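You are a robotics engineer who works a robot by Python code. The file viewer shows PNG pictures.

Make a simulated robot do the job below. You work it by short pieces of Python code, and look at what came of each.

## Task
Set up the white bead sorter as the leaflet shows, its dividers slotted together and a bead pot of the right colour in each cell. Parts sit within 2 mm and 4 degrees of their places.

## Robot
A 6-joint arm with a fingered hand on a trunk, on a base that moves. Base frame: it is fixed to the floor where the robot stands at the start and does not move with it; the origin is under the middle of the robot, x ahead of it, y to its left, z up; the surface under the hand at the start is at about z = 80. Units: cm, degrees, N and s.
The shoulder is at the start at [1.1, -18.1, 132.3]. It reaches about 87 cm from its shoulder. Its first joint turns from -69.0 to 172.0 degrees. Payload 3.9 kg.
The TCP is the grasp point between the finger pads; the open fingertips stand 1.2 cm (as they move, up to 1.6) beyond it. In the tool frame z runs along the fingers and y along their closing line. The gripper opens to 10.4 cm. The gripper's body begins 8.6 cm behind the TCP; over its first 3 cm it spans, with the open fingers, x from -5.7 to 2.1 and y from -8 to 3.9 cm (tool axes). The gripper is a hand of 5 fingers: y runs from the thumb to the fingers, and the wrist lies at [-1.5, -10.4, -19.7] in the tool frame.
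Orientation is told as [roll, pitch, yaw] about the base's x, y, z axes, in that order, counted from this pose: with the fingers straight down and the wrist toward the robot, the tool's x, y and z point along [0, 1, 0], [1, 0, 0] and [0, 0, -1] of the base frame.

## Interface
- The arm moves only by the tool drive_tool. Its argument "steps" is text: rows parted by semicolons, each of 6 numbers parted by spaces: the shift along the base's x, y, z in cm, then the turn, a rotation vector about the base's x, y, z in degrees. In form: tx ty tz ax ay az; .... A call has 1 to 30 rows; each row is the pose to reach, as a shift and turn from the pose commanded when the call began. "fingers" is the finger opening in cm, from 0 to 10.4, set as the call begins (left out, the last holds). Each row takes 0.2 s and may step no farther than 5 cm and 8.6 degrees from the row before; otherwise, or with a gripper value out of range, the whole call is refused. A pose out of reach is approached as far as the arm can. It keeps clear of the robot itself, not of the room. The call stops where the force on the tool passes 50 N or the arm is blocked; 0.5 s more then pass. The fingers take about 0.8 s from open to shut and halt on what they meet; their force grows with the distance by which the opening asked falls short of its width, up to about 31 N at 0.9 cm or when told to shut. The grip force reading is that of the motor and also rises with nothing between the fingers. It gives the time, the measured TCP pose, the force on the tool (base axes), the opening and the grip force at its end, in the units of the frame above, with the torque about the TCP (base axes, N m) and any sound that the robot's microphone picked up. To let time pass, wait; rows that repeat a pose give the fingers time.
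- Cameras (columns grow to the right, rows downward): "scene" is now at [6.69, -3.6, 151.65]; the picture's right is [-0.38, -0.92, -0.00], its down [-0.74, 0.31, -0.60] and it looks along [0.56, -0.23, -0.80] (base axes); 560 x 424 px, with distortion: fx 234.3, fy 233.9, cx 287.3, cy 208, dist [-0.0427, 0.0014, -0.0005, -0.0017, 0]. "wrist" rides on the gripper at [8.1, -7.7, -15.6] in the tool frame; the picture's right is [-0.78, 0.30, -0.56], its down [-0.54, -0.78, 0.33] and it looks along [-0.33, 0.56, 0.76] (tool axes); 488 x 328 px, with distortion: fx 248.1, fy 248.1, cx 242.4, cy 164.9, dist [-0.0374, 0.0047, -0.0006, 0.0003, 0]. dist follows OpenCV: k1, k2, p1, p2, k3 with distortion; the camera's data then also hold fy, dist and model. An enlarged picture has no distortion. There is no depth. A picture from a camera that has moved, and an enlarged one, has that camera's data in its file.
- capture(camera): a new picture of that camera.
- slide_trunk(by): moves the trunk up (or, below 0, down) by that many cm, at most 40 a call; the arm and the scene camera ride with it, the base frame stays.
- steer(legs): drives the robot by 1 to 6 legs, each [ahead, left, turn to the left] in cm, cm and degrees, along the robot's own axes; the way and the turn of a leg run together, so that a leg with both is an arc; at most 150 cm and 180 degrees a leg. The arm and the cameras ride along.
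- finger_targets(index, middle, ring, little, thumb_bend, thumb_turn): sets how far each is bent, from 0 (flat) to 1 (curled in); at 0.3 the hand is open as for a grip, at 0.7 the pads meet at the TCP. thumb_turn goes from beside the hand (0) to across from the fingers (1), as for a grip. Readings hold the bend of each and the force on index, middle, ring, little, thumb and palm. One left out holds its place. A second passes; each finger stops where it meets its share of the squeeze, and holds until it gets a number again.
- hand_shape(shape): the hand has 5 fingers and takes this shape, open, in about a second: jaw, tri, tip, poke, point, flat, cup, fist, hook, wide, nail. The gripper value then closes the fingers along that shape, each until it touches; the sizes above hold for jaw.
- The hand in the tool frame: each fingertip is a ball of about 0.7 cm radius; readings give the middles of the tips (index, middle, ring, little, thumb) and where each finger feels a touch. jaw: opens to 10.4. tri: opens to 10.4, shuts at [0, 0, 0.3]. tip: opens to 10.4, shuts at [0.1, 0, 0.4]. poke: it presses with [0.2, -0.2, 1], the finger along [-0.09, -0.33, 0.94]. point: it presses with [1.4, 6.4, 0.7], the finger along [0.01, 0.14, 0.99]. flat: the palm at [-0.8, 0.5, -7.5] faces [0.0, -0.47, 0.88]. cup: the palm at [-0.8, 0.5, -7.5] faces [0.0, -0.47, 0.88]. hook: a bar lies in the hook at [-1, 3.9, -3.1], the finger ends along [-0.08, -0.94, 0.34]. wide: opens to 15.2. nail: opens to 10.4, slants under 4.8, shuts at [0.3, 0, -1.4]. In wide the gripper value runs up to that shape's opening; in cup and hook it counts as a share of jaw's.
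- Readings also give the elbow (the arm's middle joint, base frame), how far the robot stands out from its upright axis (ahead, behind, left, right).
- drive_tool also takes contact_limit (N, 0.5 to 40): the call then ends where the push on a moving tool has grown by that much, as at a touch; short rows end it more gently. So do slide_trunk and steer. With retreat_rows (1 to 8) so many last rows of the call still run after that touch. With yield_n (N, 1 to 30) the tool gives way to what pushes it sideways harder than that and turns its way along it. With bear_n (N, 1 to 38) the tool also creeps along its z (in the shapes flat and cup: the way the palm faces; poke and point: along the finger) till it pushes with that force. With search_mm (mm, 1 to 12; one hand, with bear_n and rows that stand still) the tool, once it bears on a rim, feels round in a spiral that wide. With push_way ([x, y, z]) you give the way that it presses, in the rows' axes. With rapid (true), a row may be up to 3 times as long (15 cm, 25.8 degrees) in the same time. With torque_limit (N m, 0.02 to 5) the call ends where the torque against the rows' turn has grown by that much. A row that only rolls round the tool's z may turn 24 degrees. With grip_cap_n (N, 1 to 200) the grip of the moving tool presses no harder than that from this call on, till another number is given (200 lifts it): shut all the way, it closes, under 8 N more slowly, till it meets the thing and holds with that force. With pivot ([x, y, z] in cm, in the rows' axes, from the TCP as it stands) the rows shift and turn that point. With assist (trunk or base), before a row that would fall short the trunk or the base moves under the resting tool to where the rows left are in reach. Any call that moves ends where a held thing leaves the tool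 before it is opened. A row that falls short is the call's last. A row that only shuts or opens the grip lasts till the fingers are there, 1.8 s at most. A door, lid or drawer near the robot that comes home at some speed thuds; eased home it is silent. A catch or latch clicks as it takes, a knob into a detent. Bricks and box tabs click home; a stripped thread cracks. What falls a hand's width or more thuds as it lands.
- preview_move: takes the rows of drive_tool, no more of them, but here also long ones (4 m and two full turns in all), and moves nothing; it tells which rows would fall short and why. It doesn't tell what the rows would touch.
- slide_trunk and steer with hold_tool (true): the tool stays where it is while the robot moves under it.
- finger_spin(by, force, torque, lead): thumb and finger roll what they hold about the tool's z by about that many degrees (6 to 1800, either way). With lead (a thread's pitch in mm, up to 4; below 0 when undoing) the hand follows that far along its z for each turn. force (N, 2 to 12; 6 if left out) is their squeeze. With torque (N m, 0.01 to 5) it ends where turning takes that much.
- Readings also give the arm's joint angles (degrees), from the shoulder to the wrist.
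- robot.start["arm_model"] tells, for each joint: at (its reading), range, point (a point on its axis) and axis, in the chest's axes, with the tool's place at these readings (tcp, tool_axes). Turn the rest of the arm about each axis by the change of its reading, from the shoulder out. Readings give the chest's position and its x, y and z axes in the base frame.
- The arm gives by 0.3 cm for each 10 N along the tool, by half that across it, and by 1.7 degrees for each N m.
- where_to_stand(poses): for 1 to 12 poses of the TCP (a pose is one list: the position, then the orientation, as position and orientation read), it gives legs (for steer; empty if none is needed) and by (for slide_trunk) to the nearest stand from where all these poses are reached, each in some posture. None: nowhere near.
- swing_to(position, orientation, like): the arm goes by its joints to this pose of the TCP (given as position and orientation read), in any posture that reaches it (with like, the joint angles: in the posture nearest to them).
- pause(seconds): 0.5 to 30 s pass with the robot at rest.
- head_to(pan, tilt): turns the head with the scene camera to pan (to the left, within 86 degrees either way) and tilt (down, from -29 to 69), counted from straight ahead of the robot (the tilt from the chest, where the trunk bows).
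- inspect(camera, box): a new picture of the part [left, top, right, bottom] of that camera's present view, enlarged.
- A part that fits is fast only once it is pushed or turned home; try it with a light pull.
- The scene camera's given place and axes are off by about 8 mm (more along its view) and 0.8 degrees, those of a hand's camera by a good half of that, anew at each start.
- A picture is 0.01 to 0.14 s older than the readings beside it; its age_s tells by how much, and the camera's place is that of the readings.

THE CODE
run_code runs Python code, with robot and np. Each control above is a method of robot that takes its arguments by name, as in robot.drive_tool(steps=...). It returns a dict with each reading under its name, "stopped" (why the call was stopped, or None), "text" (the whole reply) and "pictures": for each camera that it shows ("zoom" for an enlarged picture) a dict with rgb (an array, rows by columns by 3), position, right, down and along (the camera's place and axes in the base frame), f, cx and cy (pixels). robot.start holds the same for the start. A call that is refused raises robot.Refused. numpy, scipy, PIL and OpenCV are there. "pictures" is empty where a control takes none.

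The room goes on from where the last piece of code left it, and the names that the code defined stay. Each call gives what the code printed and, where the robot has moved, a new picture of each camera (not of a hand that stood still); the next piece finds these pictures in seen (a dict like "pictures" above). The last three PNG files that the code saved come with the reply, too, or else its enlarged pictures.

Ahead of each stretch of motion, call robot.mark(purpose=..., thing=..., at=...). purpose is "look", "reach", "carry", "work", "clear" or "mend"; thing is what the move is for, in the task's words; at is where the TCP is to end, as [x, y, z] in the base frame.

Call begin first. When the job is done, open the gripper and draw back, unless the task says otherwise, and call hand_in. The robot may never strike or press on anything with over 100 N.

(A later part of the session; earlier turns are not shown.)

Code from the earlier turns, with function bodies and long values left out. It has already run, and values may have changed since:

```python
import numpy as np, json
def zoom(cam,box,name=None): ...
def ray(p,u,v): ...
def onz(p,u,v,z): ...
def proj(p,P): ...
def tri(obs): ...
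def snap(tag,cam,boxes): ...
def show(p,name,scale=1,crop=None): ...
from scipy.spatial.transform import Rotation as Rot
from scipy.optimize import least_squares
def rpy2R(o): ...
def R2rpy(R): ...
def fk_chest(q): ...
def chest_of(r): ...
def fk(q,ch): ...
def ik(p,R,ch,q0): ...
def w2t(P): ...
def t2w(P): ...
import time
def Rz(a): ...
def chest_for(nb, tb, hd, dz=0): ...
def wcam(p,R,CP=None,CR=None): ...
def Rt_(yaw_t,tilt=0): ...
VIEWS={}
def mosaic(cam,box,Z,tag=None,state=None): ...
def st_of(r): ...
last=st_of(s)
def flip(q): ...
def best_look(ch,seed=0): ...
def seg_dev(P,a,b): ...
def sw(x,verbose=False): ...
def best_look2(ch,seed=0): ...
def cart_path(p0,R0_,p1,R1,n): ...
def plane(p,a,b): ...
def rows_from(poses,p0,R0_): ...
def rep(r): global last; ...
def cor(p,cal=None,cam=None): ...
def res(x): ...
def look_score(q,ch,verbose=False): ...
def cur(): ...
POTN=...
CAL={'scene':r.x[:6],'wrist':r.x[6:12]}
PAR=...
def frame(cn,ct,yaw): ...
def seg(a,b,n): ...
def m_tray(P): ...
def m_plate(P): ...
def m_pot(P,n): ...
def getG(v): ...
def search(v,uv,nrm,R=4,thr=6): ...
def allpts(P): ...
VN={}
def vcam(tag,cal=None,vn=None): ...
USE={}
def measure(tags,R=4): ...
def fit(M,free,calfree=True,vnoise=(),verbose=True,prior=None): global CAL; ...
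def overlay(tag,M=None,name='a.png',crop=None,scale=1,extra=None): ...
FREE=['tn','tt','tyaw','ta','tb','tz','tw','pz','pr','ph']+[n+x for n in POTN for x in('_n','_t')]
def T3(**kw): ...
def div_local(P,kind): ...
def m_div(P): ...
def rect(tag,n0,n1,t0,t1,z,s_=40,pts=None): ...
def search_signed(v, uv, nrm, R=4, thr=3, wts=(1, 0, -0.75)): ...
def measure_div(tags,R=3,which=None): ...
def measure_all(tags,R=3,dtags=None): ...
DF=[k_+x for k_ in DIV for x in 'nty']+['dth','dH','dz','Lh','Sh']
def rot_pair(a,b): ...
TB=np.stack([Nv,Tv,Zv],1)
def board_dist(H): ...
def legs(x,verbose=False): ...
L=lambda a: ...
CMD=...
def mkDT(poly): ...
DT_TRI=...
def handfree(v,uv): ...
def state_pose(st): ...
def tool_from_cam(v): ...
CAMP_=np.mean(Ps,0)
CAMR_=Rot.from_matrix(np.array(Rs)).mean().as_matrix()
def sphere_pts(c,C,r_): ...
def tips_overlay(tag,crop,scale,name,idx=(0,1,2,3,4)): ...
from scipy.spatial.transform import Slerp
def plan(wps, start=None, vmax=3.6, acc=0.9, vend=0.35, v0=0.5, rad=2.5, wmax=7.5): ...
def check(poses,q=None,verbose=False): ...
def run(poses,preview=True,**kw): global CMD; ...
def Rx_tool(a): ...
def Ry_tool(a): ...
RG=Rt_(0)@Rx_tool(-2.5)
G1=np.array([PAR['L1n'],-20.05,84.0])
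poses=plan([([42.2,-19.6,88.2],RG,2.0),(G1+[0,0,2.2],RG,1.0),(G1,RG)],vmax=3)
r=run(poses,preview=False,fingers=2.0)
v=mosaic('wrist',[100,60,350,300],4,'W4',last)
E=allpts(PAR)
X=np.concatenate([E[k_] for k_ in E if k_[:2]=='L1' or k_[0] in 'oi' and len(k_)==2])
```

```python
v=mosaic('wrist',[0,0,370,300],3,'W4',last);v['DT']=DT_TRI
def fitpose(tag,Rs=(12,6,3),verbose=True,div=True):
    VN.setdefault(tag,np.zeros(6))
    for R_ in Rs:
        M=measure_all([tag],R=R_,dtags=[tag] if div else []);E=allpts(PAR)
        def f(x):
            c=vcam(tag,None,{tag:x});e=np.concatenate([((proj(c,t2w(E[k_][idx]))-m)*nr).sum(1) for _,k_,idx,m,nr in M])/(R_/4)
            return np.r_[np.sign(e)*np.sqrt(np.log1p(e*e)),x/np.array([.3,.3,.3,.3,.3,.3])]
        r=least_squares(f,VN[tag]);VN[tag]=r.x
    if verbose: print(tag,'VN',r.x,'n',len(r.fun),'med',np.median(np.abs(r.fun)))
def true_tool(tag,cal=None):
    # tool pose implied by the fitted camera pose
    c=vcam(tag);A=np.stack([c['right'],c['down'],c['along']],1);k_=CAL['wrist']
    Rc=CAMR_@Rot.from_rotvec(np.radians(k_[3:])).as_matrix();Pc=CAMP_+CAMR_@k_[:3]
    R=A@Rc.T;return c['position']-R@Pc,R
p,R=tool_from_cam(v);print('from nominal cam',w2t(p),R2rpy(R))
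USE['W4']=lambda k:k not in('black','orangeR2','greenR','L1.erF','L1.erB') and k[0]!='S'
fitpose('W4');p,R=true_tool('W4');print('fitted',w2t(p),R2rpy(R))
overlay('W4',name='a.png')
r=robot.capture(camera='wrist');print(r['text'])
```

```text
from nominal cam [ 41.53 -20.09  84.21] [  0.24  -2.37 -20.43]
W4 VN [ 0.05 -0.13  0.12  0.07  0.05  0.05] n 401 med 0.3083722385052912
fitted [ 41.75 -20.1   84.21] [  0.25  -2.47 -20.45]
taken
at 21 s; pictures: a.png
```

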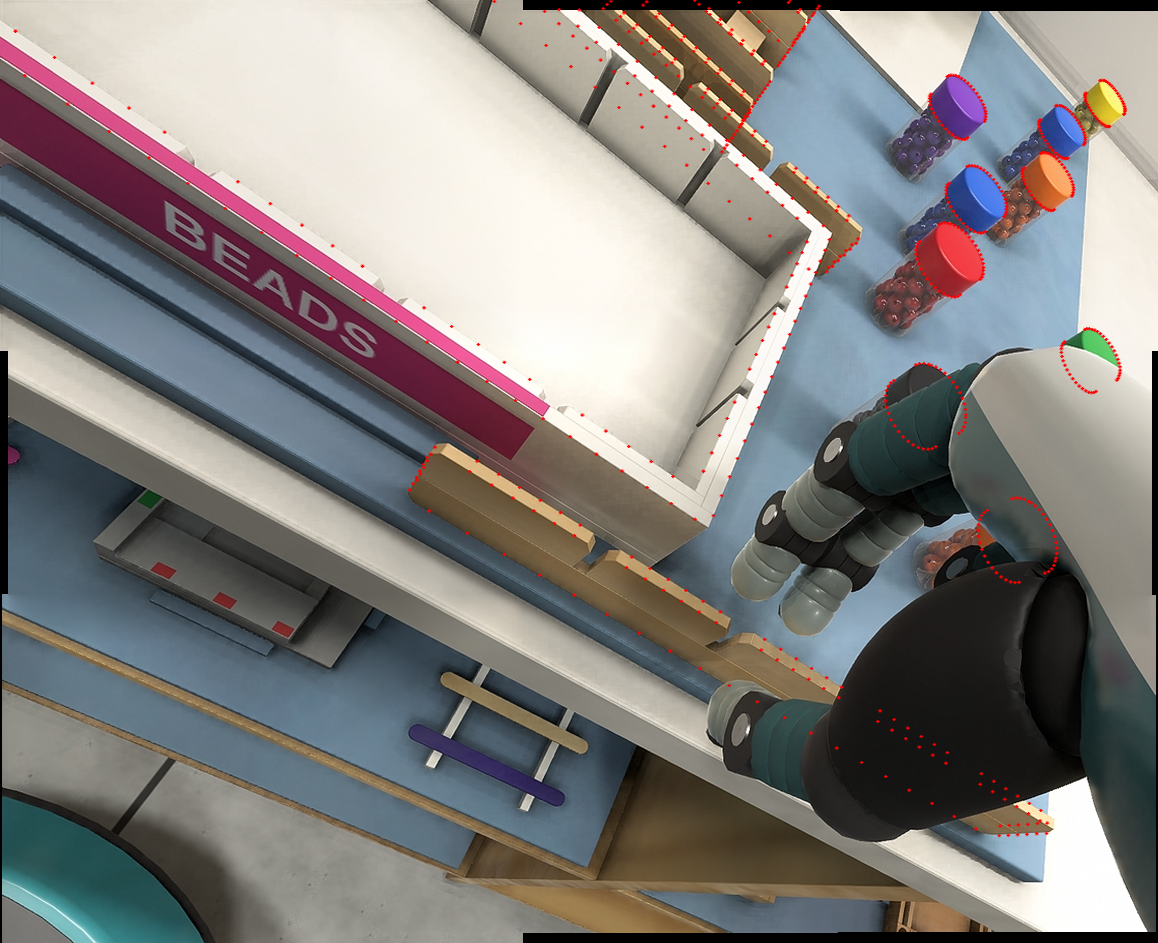

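```python
r=robot.drive_tool(steps='0 0 0 0 0 0',fingers=0,grip_cap_n=16);rep(r);print(r['text'])
v=mosaic('wrist',[0,0,370,300],3,'W5',last);v['DT']=DT_TRI;USE['W5']=lambda k:USE['W4'](k) and k[:2]!='L1'
VN['W5']=VN['W4'].copy();fitpose('W5');p,R=true_tool('W5');print('fitted',w2t(p),R2rpy(R));p,R=tool_from_cam(v);print('from nominal cam',w2t(p),R2rpy(R))
overlay('W5',name='a.png',crop=(380,400,1100,880),scale=1.7)
```

```text
stopped None | t 22.5 | tcp(table) [ 41.7  -20.    84.46] rpy [0.2, -2.5, -20.4] | F [ 0.06 -0.73  7.  ] T [-0.02, 0.01, 0.01] | w 0.15 gf 11.9 | ff [0.0, 7.4, 0.0, 0.1, 13.1, 0.0] | q [-47.5, 25.9, 0.0, 127.0, -16.7, -51.8, 59.8]
time_s: 22.5
position: [32.0, -33.39, 84.46]
orientation: [0.2, -2.5, -20.4]
ft_force: [-0.2, -0.7, 7.0]
mean force: [-0.12, -0.31, 1.31]
torque: [-0.02, 0.01, 0.01]
gripper_width: 0.15
gripper_force: 11.9
shape: tri
bend: [0.71, 0.72, 0.98, 1.0, 0.71, 1.0]
finger forces: [0.0, 7.4, 0.0, 0.1, 13.1, 0.0]
fingertips: [[0.81, 0.32, 0.21], [-1.0, 0.15, 0.18], [-2.49, -0.74, -6.0], [-3.65, -0.77, -6.57], [0.02, -0.18, 0.0]]
touch: [-, [-0.89, -0.05, 0.68], -, -, [-0.18, -0.14, 0.55]]
joint angles: [-47.5, 25.9, 0.0, 127.0, -16.7, -51.8, 59.8]
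elbow: [-8.62, -37.05, 109.98]
joints allow a turn about the tool's z of: [90.0, -40.0]
trunk travel left (down, up): [-42.5, 3.2]
robot x, y, heading: [5.13, -2.23, 8.0]
stands out: [28.4, 32.5, 28.4, 41.0]
chest position: [2.29, -2.86, 132.08]
chest axes: [[0.99, 0.1411, -0.0016], [-0.1411, 0.99, 0.0024], [0.0019, -0.0022, 1.0]]
head pan, tilt: [-22.6, 52.6]
W5 VN [ 0.02 -0.12 -0.06  0.03  0.02 -0.06] n 364 med 0.31272857297105244
fitted [ 41.74 -20.01  84.51] [  0.26  -2.59 -20.4 ]
from nominal cam [ 41.67 -20.07  84.4 ] [  0.31  -2.58 -20.47]
at 22 s; pictures: scene, wrist, a.png
```

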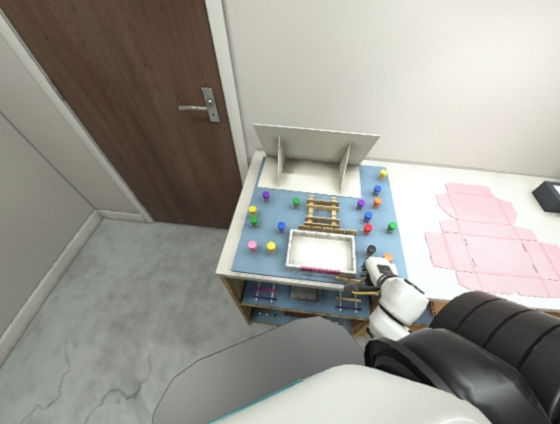

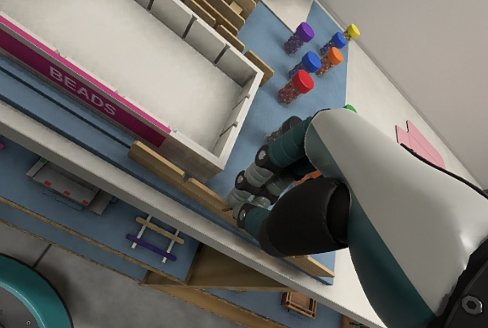

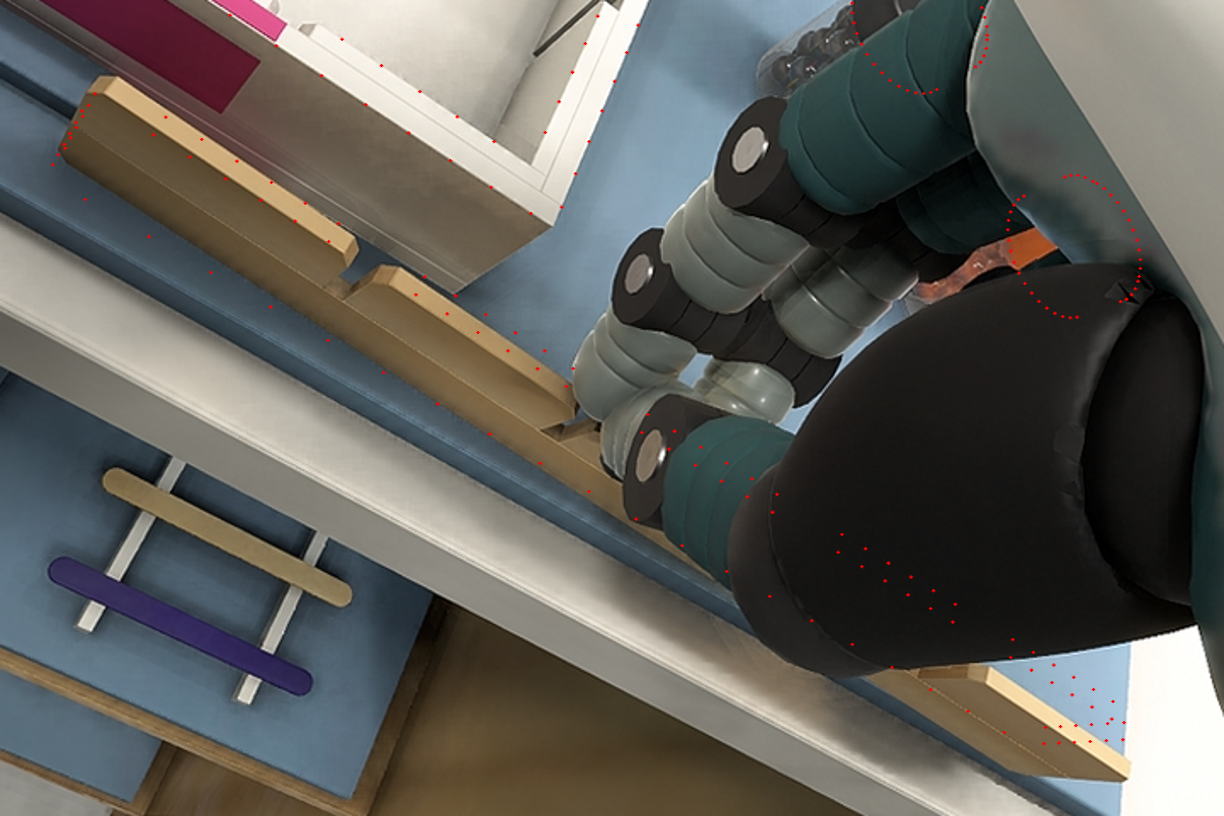

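```python
v=mosaic('wrist',[120,130,345,290],6,'W5z',last);v['DT']=DT_TRI;VN['W5z']=VN['W5'].copy()
v2=mosaic('scene',[320,240,413,310],6,'S5',last)
show(v,'a.png');show(v2,'b.png',2)
```

```text
at 22 s; pictures: a.png, b.png
```

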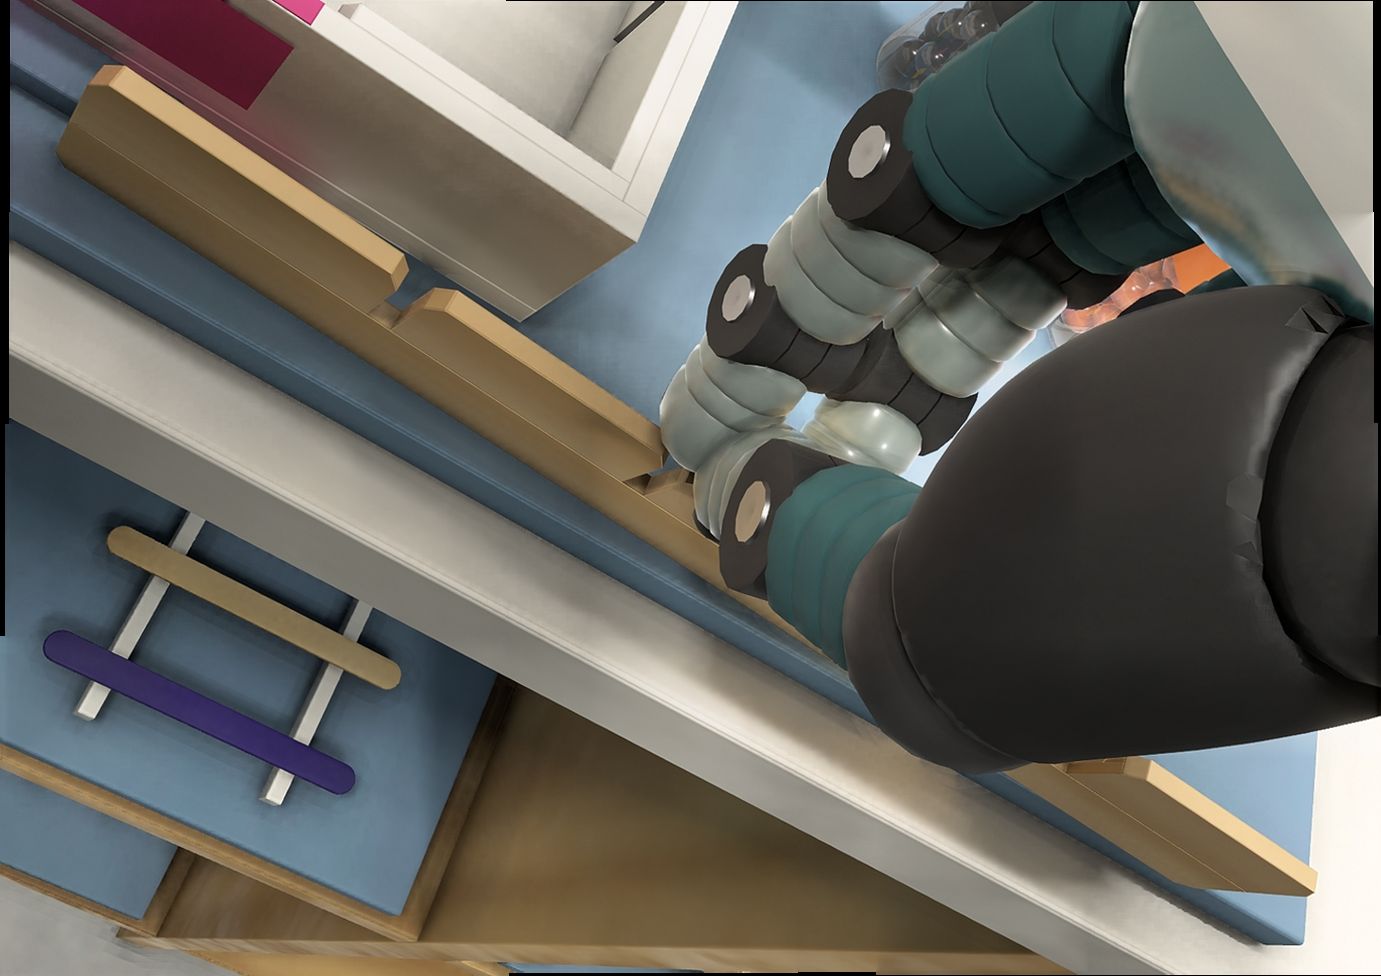

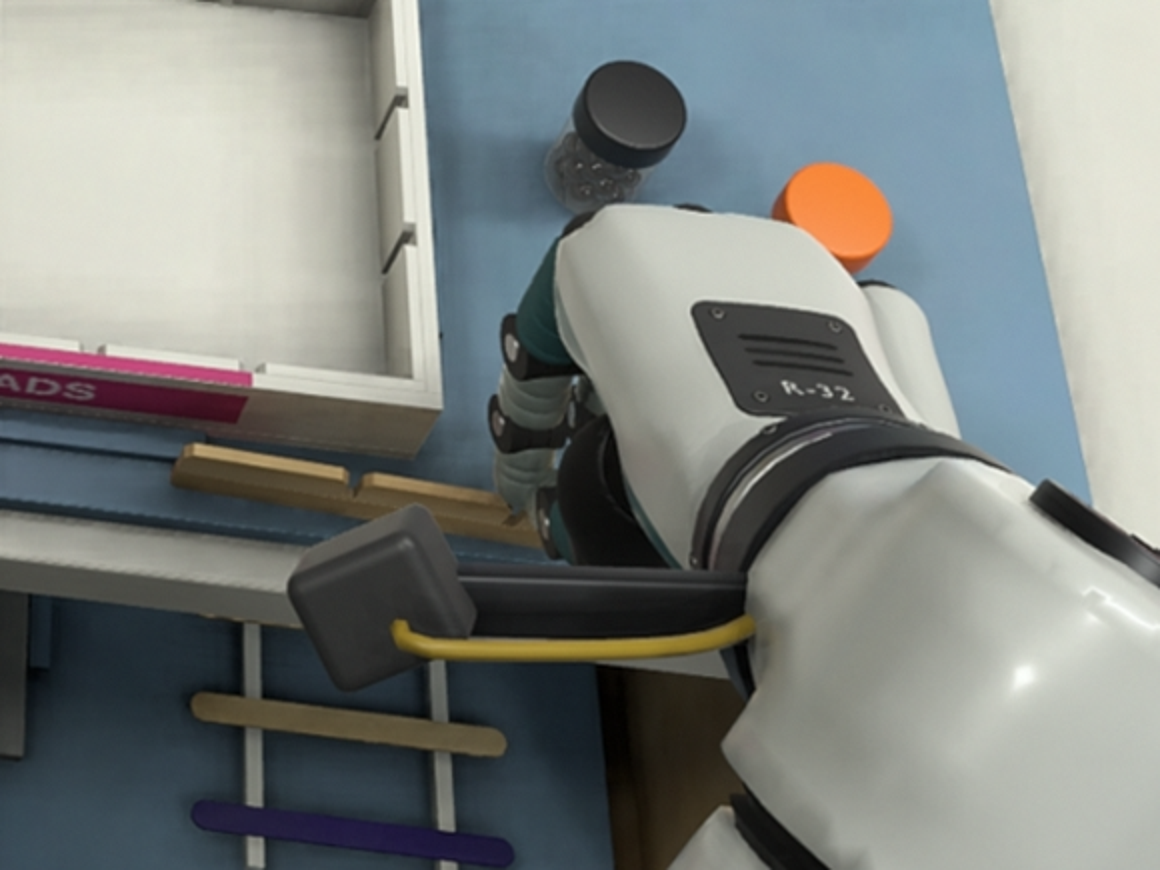

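```python
NW=0.2  # notch half width
def div_edges(kind):
    h=PAR[kind+'h'];th=PAR['dth']/2;H=PAR['dH'];pt=PAR['pitch'];E=[]
    cs=(-2,-1,0,1,2) if kind=='L' else (-1,0,1)
    cut=np.concatenate([c*pt+np.linspace(-1.4,1.4,8) for c in cs]);full=np.linspace(-h+.5,h-.5,len(cut))
    top,bot=(cut,full) if kind=='L' else (full,cut);o=np.ones(len(cut))
    for sx in(-1,1):
        E.append((np.c_[sx*th*o,top,0*o],[sx,0,0],[0,0,1]))
        E.append((np.c_[sx*th*o,bot,-H*o],[sx,0,0],[0,0,-1]))
        for sy in(-1,1):
            E.append((seg([sx*th,sy*h,-0.4],[sx*th,sy*h,-H+0.4],8),[sx,0,0],[0,sy,0]))
    return E
def fitdiv(tags,kind,p,R,Rs=(14,7,3.5,3),excl=None,verbose=True,sig=(1,1,1,8,8,8)):
    # pose of a divider (origin top middle; x thickness, y length, z up) in table coordinates
    p=np.array(p,float);pI,RI=p.copy(),R.copy()
    for R_ in Rs:
        Ms=[]
        for tag in tags:
            c=vcam(tag);v=VIEWS[tag];cl=R.T@(w2t(c['position'])-p)
            for Lp,n1,n2 in div_edges(kind):
                n1=np.array(n1,float);n2=np.array(n2,float);d=cl-Lp.mean(0);v1,v2=d@n1>0,d@n2>0
                if not(v1 or v2): continue
                if v1 and v2:
                    if n2[2]<0.5 or R_>8: continue
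                    out=n1
                else: out=n2 if v1 else n1
                Xw=t2w(p+Lp@R.T)
                if ((Xw-c['position'])@c['along']).min()<2: continue
                uv=proj(c,Xw);uo=proj(c,t2w(p+(Lp+0.05*out)@R.T));tn=uv[-1]-uv[0]
                if np.linalg.norm(tn)<8: continue
                nr=np.array([tn[1],-tn[0]])/np.linalg.norm(tn);nr=np.tile(nr*np.sign((uo-uv).mean(0)@nr),(len(uv),1))
                m,ok,g=search_signed(v,uv,nr,R_*(1 if v['cam']=='wrist' else .6));ok&=handfree(v,uv)
                if excl is not None: ok&=~excl(tag,uv,Lp)
                if ok.sum()>=2: Ms.append((c,Lp[ok],m[ok],nr[ok]))
        def f(x):
            Rn=R@Rot.from_rotvec(np.radians(x[3:])).as_matrix();pn=p+x[:3]
            e=np.concatenate([((proj(c,t2w(pn+Lp@Rn.T))-m)*nr).sum(1) for c,Lp,m,nr in Ms])/(R_/5)
            return np.r_[np.sign(e)*np.sqrt(np.log1p(e*e)),np.r_[pn-pI,np.degrees(Rot.from_matrix(RI.T@Rn).as_rotvec())]/np.array(sig)]
        r=least_squares(f,np.zeros(6));p=p+r.x[:3];R=R@Rot.from_rotvec(np.radians(r.x[3:])).as_matrix()
    sd=np.sqrt(np.diag(np.linalg.inv(r.jac.T@r.jac)))
    if verbose: print('div',p,'rot(n,t,z)',np.degrees(Rot.from_matrix(R).as_rotvec()),'sd',sd,'n',len(r.fun),'med',round(float(np.median(np.abs(r.fun))),2))
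    return p,R
def div_dots(kind,p,R): return np.concatenate([p+Lp@R.T for Lp,_,_ in div_edges(kind)])
DT_SHUT=mkDT([(226,195),(240,168),(260,140),(315,106),(345,106),(385,133),(488,176),(488,328),(368,328),(348,256),(280,260),(236,228)])
VIEWS['W5z']['DT']=DT_SHUT;VIEWS['W5']['DT']=DT_SHUT
USE['S5']=lambda k:k in('black','oR','iR','iF','oF');fitpose('S5',Rs=(4,3),div=False)
ex=lambda tag,uv,Lp:(Lp[:,1]<2.5) if tag=='S5' else np.zeros(len(uv),bool)
pd,Rd=fitdiv(['W5z','S5'],'L',[41.3,-21.65,84.36],Rz(-2.8),Rs=(20,14,7,3.5,3),excl=ex)
overlay('W5z',name='a.png',extra=div_dots('L',pd,Rd));overlay('S5',name='b.png',extra=div_dots('L',pd,Rd),scale=2)
pT,RT=true_tool('W5');pT=w2t(pT);RT=TB.T@RT
for y in (0.8,1.5): print('top middle in tool frame',RT.T@(pd+Rd@[0,y,0]-pT))
```

```text
S5 VN [ 0.02 -0.03 -0.12  0.01 -0.02  0.07] n 98 med 0.11276564280814566
div [ 41.27 -21.56  84.29] rot(n,t,z) [-0.23 -4.34 -2.84] sd [0.01 0.   0.02 0.1  0.06 0.04] n 145 med 0.21
top middle in tool frame [-0.75 -0.44  0.19]
top middle in tool frame [-0.06 -0.41  0.2 ]
at 22 s; pictures: a.png, b.png
```

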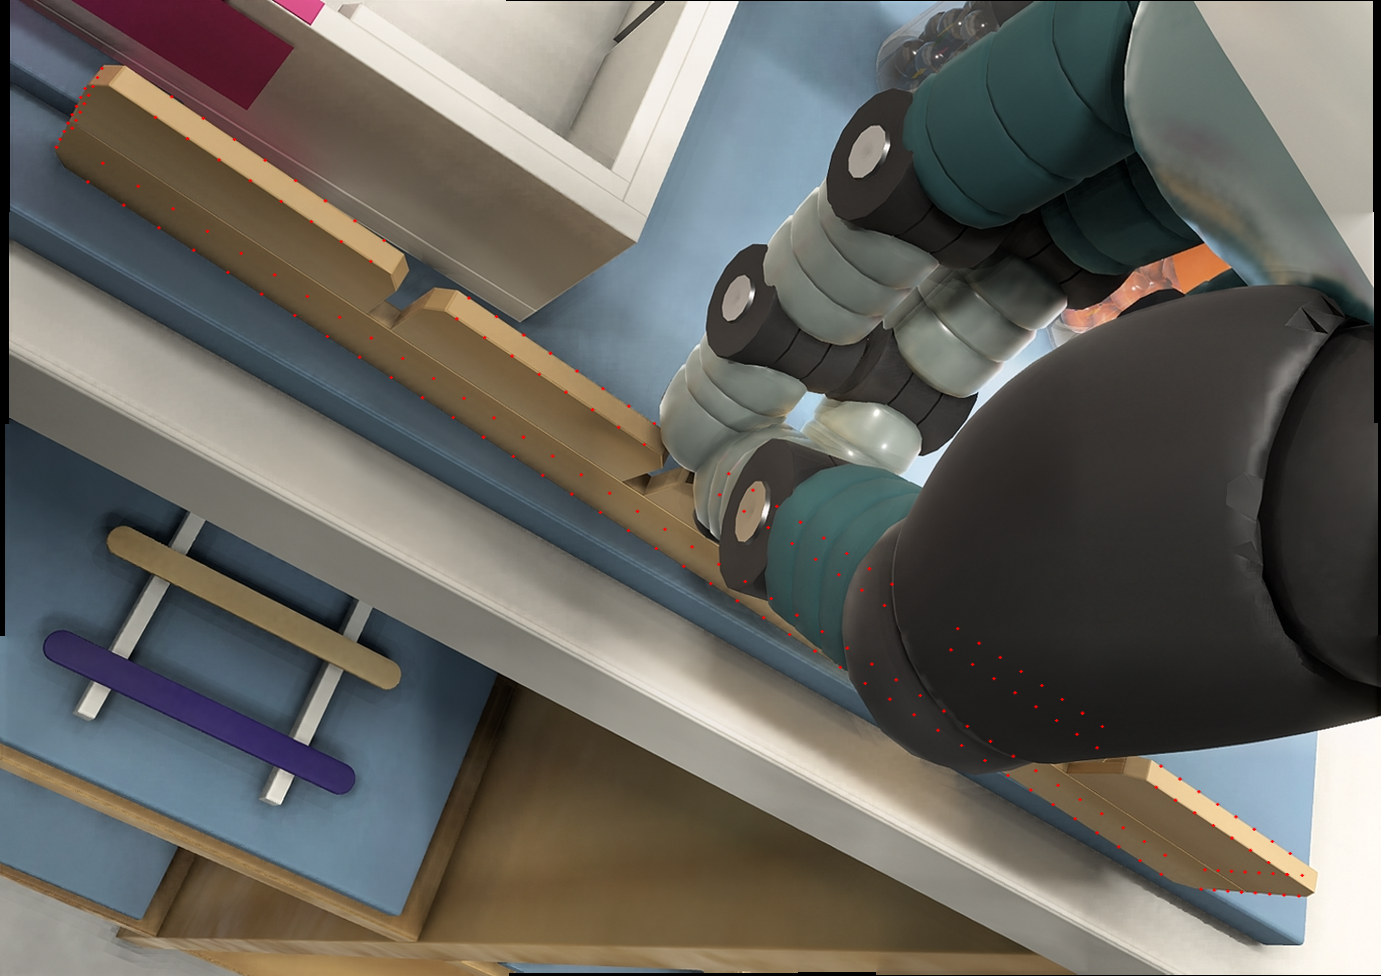

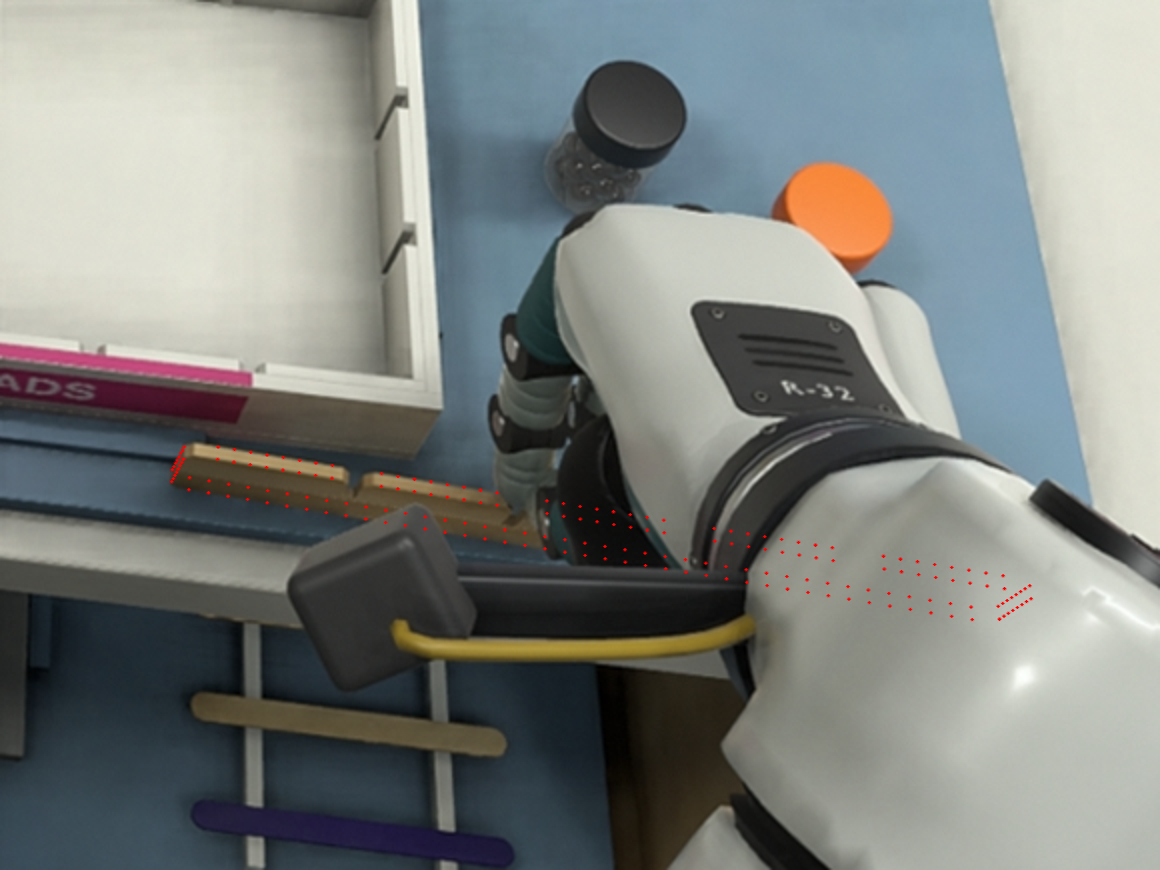

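```python
d=np.array([-0.23,-0.30,-0.45])
WT=CAL['wrist'][:3]+CAMR_.T@(-d);print(WT)
VSIG=np.array([.07,.07,.07,.07,.07,.07]);WSIG=0.04
def fit(M,free,calfree=True,vnoise=(),verbose=True,prior=None):
    global CAL
    tags=sorted({m[0] for m in M});nf=len(free)
    x0=np.r_[[PAR[k_] for k_ in free],(np.r_[CAL['scene'],CAL['wrist']] if calfree else []),np.concatenate([VN.get(t,np.zeros(6)) for t in vnoise]) if len(vnoise) else []]
    def unpack(x):
        P=dict(PAR);P.update(zip(free,x[:nf]));i=nf;cal=CAL
        if calfree: cal={'scene':x[i:i+6],'wrist':x[i+6:i+12]};i+=12
        vn=dict(VN);vn['_']=0
        for t in vnoise: vn[t]=x[i:i+6];i+=6
        return P,cal,vn
    def f(x,split=False):
        P,cal,vn=unpack(x);E=allpts(P);C={t:vcam(t,cal,vn) for t in tags};out=[]
        for tag,k_,idx,m,nr in M: out.append(((proj(C[tag],t2w(E[k_][idx]))-m)*nr).sum(1))
        if split: return out
        e=np.concatenate(out)/0.7;e=np.sign(e)*np.sqrt(np.log1p(e*e))
        pr=[(x[:nf]-x0[:nf])/3]
        if calfree: pr+=[cal['scene']/0.7,(cal['wrist'][:3]-WT)/WSIG,cal['wrist'][3:]/0.4]
        for t in vnoise: pr.append(vn[t]/VSIG)
        if prior: pr.append(np.array(prior(P)))
        return np.concatenate([e]+pr)
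    r=least_squares(f,x0,max_nfev=40,x_scale='jac')
    P,cal,vn=unpack(r.x);PAR.update({k_:float(v_) for k_,v_ in P.items()});CAL=cal;vn.pop('_');VN.update(vn)
    sd=np.sqrt(np.diag(np.linalg.inv(r.jac.T@r.jac)))
    if verbose:
        o=f(r.x,True)
        print('med|e|',{t:round(float(np.median(np.abs(np.concatenate([e for e,m in zip(o,M) if m[0]==t])))),2) for t in tags})
        print({k_:(round(PAR[k_],2),round(s_,2)) for k_,s_ in zip(free,sd.tolist()) if k_.split('_')[0] not in POTN or verbose==2})
        if calfree: print('cal',CAL,'sd',sd[nf:nf+12])
        for t in vnoise: print(t,VN[t])
    return r
TAGS=['S0','S1','S2','W0','W1','WL','W3','W4','W5'];DT_=['S0','S2','W0','W1','W3','W4']
M=measure_all(TAGS,R=3,dtags=DT_)
PAR_old,CAL_old,VN_old=dict(PAR),dict(CAL),dict(VN)
t0=time.time();r=fit(M,FREE+DF,vnoise=TAGS);print(time.time()-t0,r.cost)
```

```text
[0.07 0.18 0.62]
med|e| {'S0': 0.14, 'S1': 0.13, 'S2': 0.13, 'W0': 0.1, 'W1': 0.11, 'W3': 0.1, 'W4': 0.16, 'W5': 0.17, 'WL': 0.22}
{'tn': (50.17, 0.04), 'tt': (-6.75, 0.05), 'tyaw': (0.05, 0.08), 'ta': (10.67, 0.02), 'tb': (6.69, 0.01), 'tz': (84.35, 0.06), 'tw': (0.7, 0.0), 'pz': (85.38, 0.06), 'pr': (1.33, 0.0), 'ph': (1.12, 0.0), 'L1n': (41.79, 0.05), 'L1t': (-21.44, 0.04), 'L1y': (0.06, 0.08), 'L2n': (59.15, 0.04), 'L2t': (-8.63, 0.05), 'L2y': (0.07, 0.08), 'S1n': (60.64, 0.04), 'S1t': (-6.73, 0.05), 'S1y': (0.04, 0.09), 'S2n': (63.34, 0.05), 'S2t': (-6.73, 0.05), 'S2y': (0.05, 0.09), 'S3n': (68.71, 0.05), 'S3t': (-6.72, 0.06), 'S3y': (0.06, 0.1), 'S4n': (71.4, 0.05), 'S4t': (-6.72, 0.06), 'S4y': (0.05, 0.1), 'dth': (0.31, 0.0), 'dH': (2.71, 0.01), 'dz': (83.86, 0.07), 'Lh': (10.19, 0.02), 'Sh': (6.2, 0.01)}
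cal {'scene': array([-0.19, -0.43,  0.59,  0.71, -0.23, -0.97]), 'wrist': array([ 0.07,  0.2 ,  0.61, -0.56, -0.5 , -0.28])} sd [0.08 0.07 0.1  0.05 0.07 0.08 0.04 0.03 0.04 0.05 0.04 0.07]
S0 [ 0.02 -0.01 -0.01  0.01 -0.    0.  ]
S1 [-0.01 -0.01  0.04 -0.   -0.   -0.01]
S2 [-0.01  0.01 -0.02 -0.01  0.   -0.01]
W0 [-0.01  0.03 -0.04 -0.04 -0.01 -0.04]
W1 [ 0.05  0.01  0.13 -0.02  0.   -0.02]
WL [ 0.    0.01 -0.04  0.01  0.01 -0.03]
W3 [-0.02  0.07 -0.07 -0.04 -0.04  0.07]
W4 [ 0.   -0.04  0.08  0.03  0.04  0.06]
W5 [-0.03 -0.01 -0.08  0.04 -0.01 -0.04]
9.96164608001709 426.8315645651964
at 22 s; pictures: none, as the robot has not moved
```

```python
robot.mark(purpose='mend',thing='long divider',at=L(CMD[0]+[0,0,1.2]))
poses=[(CMD[0]+[0,0,z],CMD[1]) for z in (0.15,0.3,0.45,0.6,0.9,1.2)]
r=run(poses,preview=False);print(r['fingertips'],r.get('touch'))
v=mosaic('wrist',[0,0,370,300],3,'W6',last);v['DT']=DT_SHUT;USE['W6']=USE['W5']
VN['W6']=np.zeros(6);fitpose('W6');p,R=true_tool('W6');print('fitted',w2t(p),R2rpy(R))
pd,Rd=fitdiv(['W6'],'L',[41.65,-21.35,83.86],Rz(-2.8))
overlay('W6',name='a.png',extra=div_dots('L',pd,Rd),crop=(380,400,1100,880),scale=1.7)
```

```text
stopped None | t 24.1 | tcp(table) [ 41.63 -20.01  85.38] rpy [0.2, -2.3, -20.5] | F [ 0.46  0.49 -0.2 ] T [-0.01, -0.06, 0.02] | w 0.0 gf 15.7 | ff [0.1, 0.1, 0.0, 0.0, 0.1, 0.0] | q [-48.2, 27.5, 0.0, 128.7, -16.3, -53.2, 60.9]
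[[0.82, 0.37, 0.23], [-0.93, 0.28, 0.29], [-2.5, -0.55, -6.5], [-3.69, -0.57, -7.1], [0.1, -0.15, 0.09]] None
W6 VN [-0.01 -0.04  0.03 -0.01  0.01  0.02] n 369 med 0.2028385177311783
fitted [ 41.65 -20.05  85.27] [  0.26  -2.44 -20.47]
div [ 41.49 -21.4   84.89] rot(n,t,z) [-0.55 24.76  0.68] sd [0.08 0.01 0.15 0.17 0.66 0.2 ] n 93 med 0.14
at 24 s; pictures: scene, wrist, a.png
```

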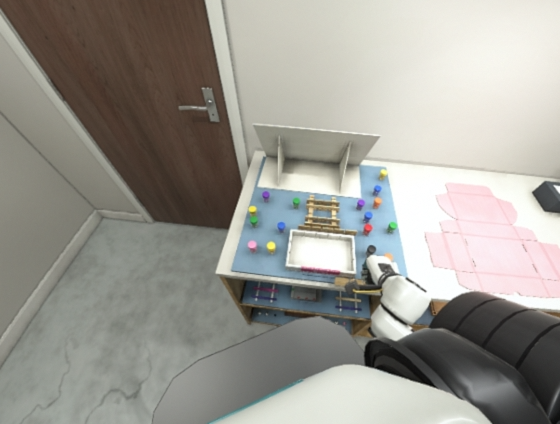

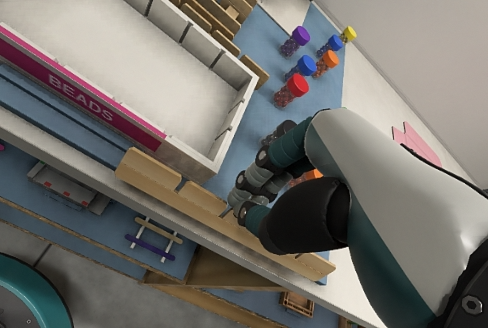

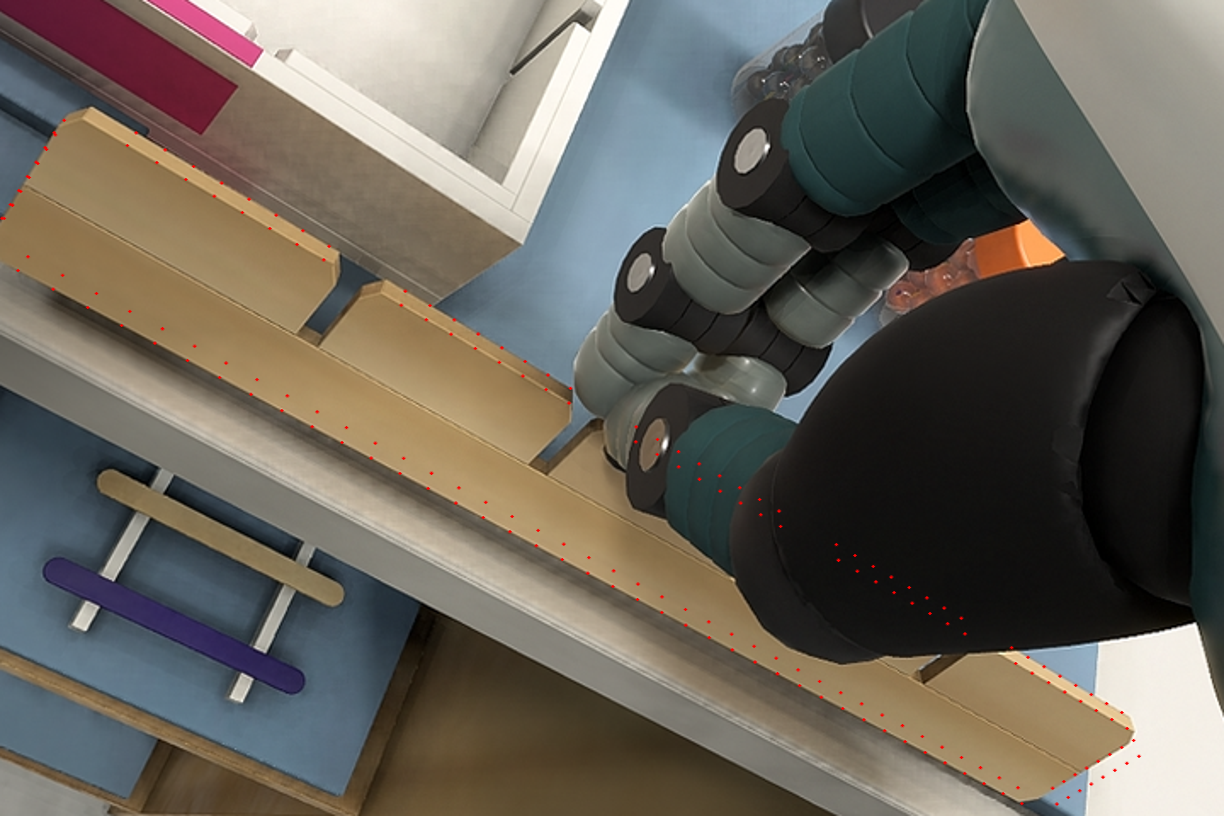

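```python
v2=mosaic('scene',[320,240,413,310],6,'S6',last);USE['S6']=USE['S5'];fitpose('S6',Rs=(4,3),div=False)
v=mosaic('wrist',[105,130,345,290],6,'W6z',last);v['DT']=DT_SHUT;VN['W6z']=VN['W6'].copy()
show(v2,'b.png',2);show(v,'a.png')
```

```text
S6 VN [ 0.04 -0.03 -0.1   0.   -0.04  0.07] n 98 med 0.1267726486927142
at 24 s; pictures: b.png, a.png
```

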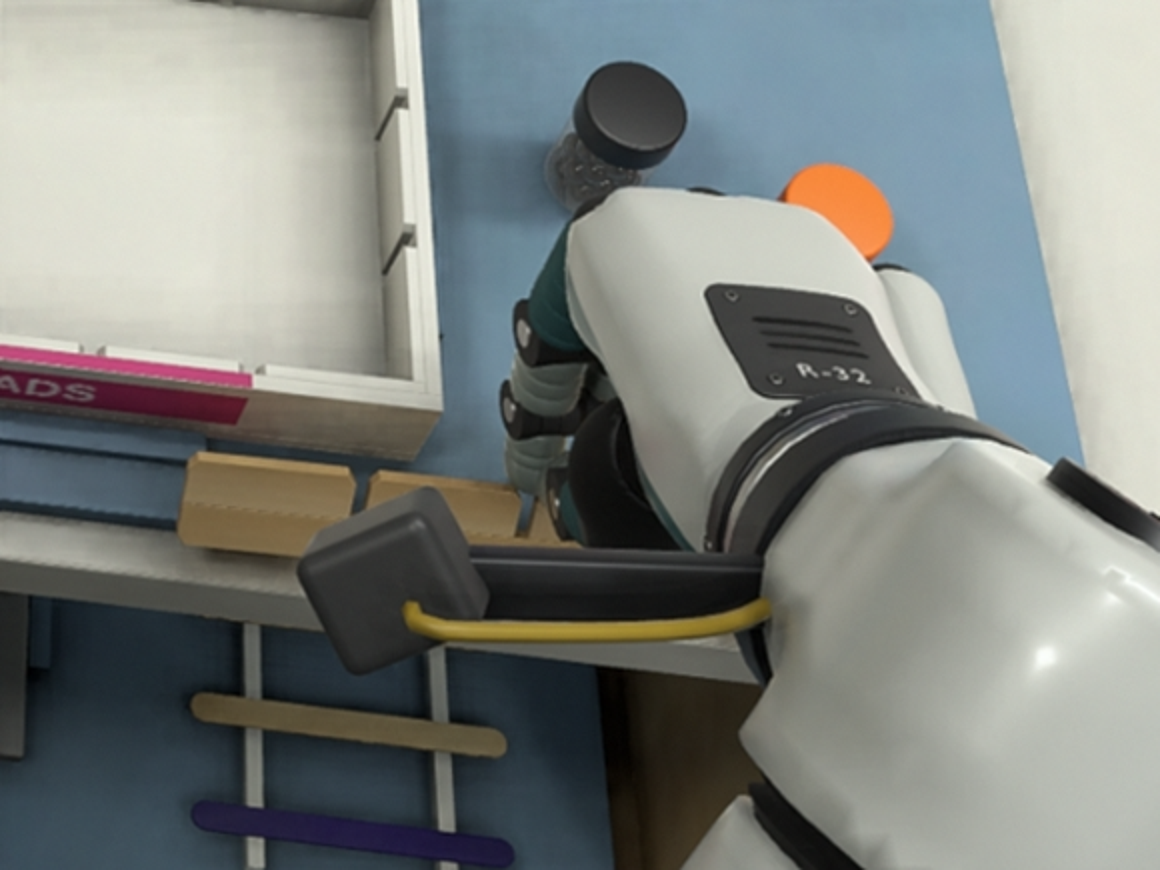

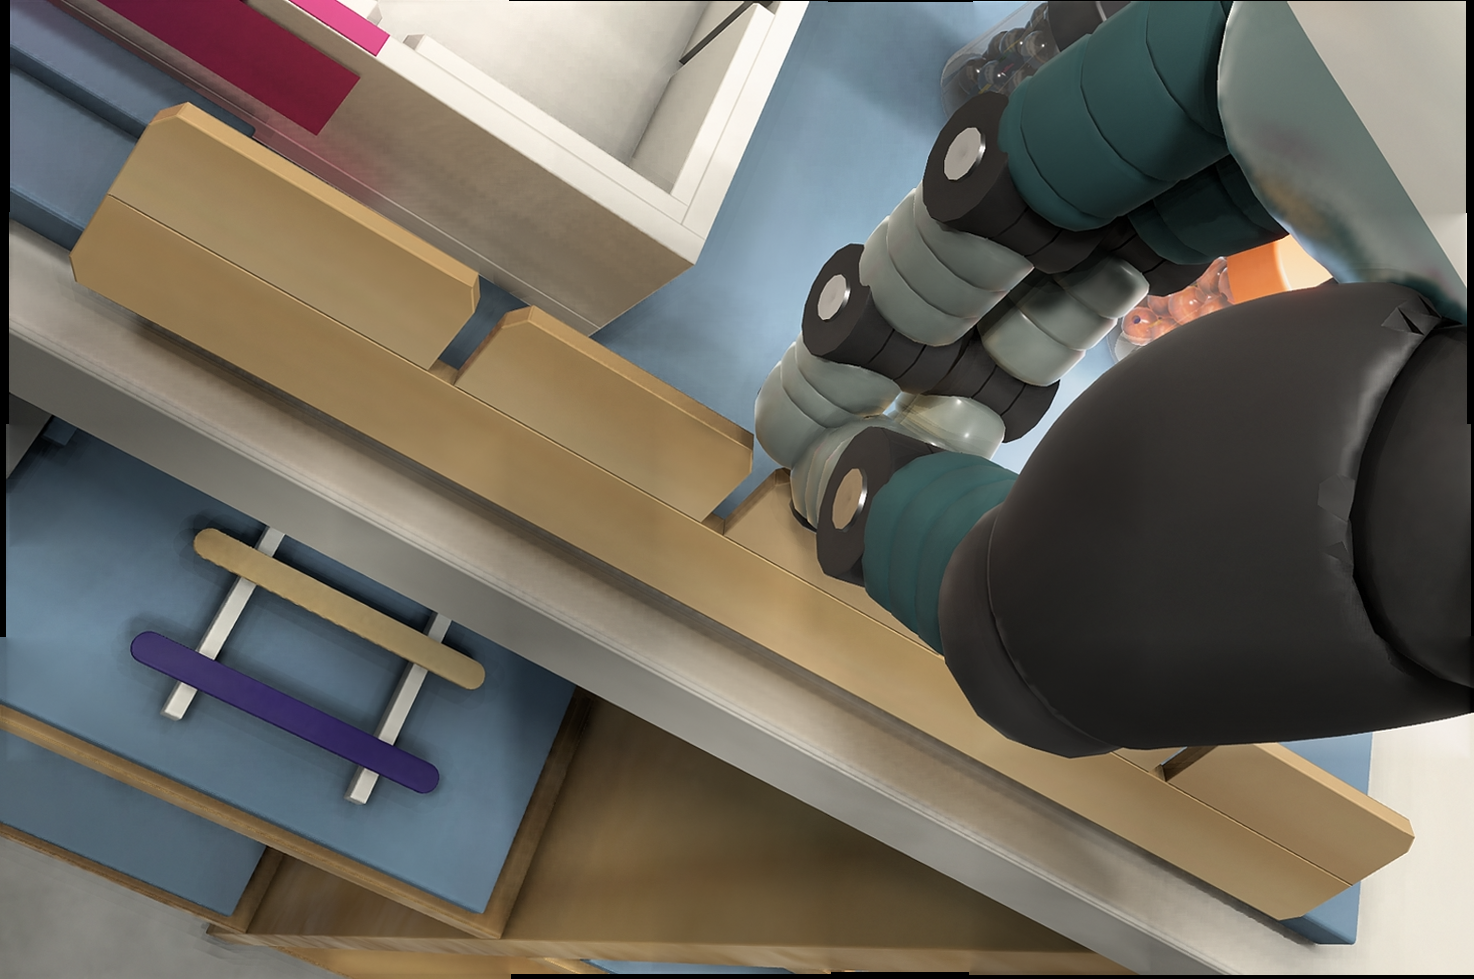

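```python
print(T3(W6z=(176,121),S6=(99,231.5)),T3(W6z=(76,281),S6=(92.5,272)),T3(W6z=(460,288),S6=(173,238)))
ex=lambda tag,uv,Lp:((Lp[:,1]<2.5)|((Lp[:,1]<6.8)&(Lp[:,2]<-1))) if tag=='S6' else np.zeros(len(uv),bool)
Rr=lambda a,b,c:Rot.from_rotvec(np.radians([a,b,c])).as_matrix()
pd,Rd=fitdiv(['W6z','S6'],'L',[41.5,-21.4,84.85],Rr(0,30,0),Rs=(25,14,7,3.5,3),excl=ex,sig=(1,1,1,20,20,20))
overlay('W6z',name='a.png',extra=div_dots('L',pd,Rd));overlay('S6',name='b.png',extra=div_dots('L',pd,Rd),scale=2)
pT,RT=true_tool('W6');pT=w2t(pT);RT=TB.T@RT
for y in (0.8,1.5): print('top middle in tool frame',RT.T@(pd+Rd@[0,y,0]-pT))
print(last)
```

```text
(array([ 41.43, -11.4 ,  84.32]), array([0.02, 0.02])) (array([ 40.21, -11.44,  82.05]), array([0., 0.])) (array([ 41.52, -14.97,  84.29]), array([0.03, 0.03]))
div [ 41.69 -21.37  84.5 ] rot(n,t,z) [-0.78 26.35  0.47] sd [0.01 0.   0.02 0.06 0.1  0.07] n 144 med 0.32
top middle in tool frame [-0.52 -0.01  0.78]
top middle in tool frame [ 0.18 -0.01  0.79]
{'stopped': None, 'time_s': 24.1, 'position': [31.93, -33.37, 85.38], 'orientation': [0.2, -2.3, -20.5], 'ft_force': [0.6, 0.3, -0.2], 'torque': [-0.01, -0.06, 0.02], 'gripper_width': 0.0, 'gripper_force': 15.7, 'shape': 'tri', 'bend': [0.71, 0.71, 1.0, 1.0, 0.73, 1.0], 'finger forces': [0.1, 0.1, 0.0, 0.0, 0.1, 0.0], 'fingertips': [[0.82, 0.37, 0.23], [-0.93, 0.28, 0.29], [-2.5, -0.55, -6.5], [-3.69, -0.57, -7.1], [0.1, -0.15, 0.09]], 'joint angles': [-48.2, 27.5, 0.0, 128.7, -16.3, -53.2, 60.9], 'elbow': [-8.41, -38.17, 110.7], "joints allow a turn about the tool's z of": [90.0, -30.0], 'trunk travel left (down, up)': [-42.5, 3.2], 'robot x, y, heading': [5.13, -2.23, 8.0], 'stands out': [28.4, 32.5, 28.4, 41.1], 'chest position': [2.32, -3.02, 132.2], 'chest axes': [[0.99, 0.1412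, -0.0021], [-0.1411, 0.99, 0.003], [0.0025, -0.0026, 1.0]], 'head pan, tilt': [-22.6, 52.6]}
at 24 s; pictures: a.png, b.png
```

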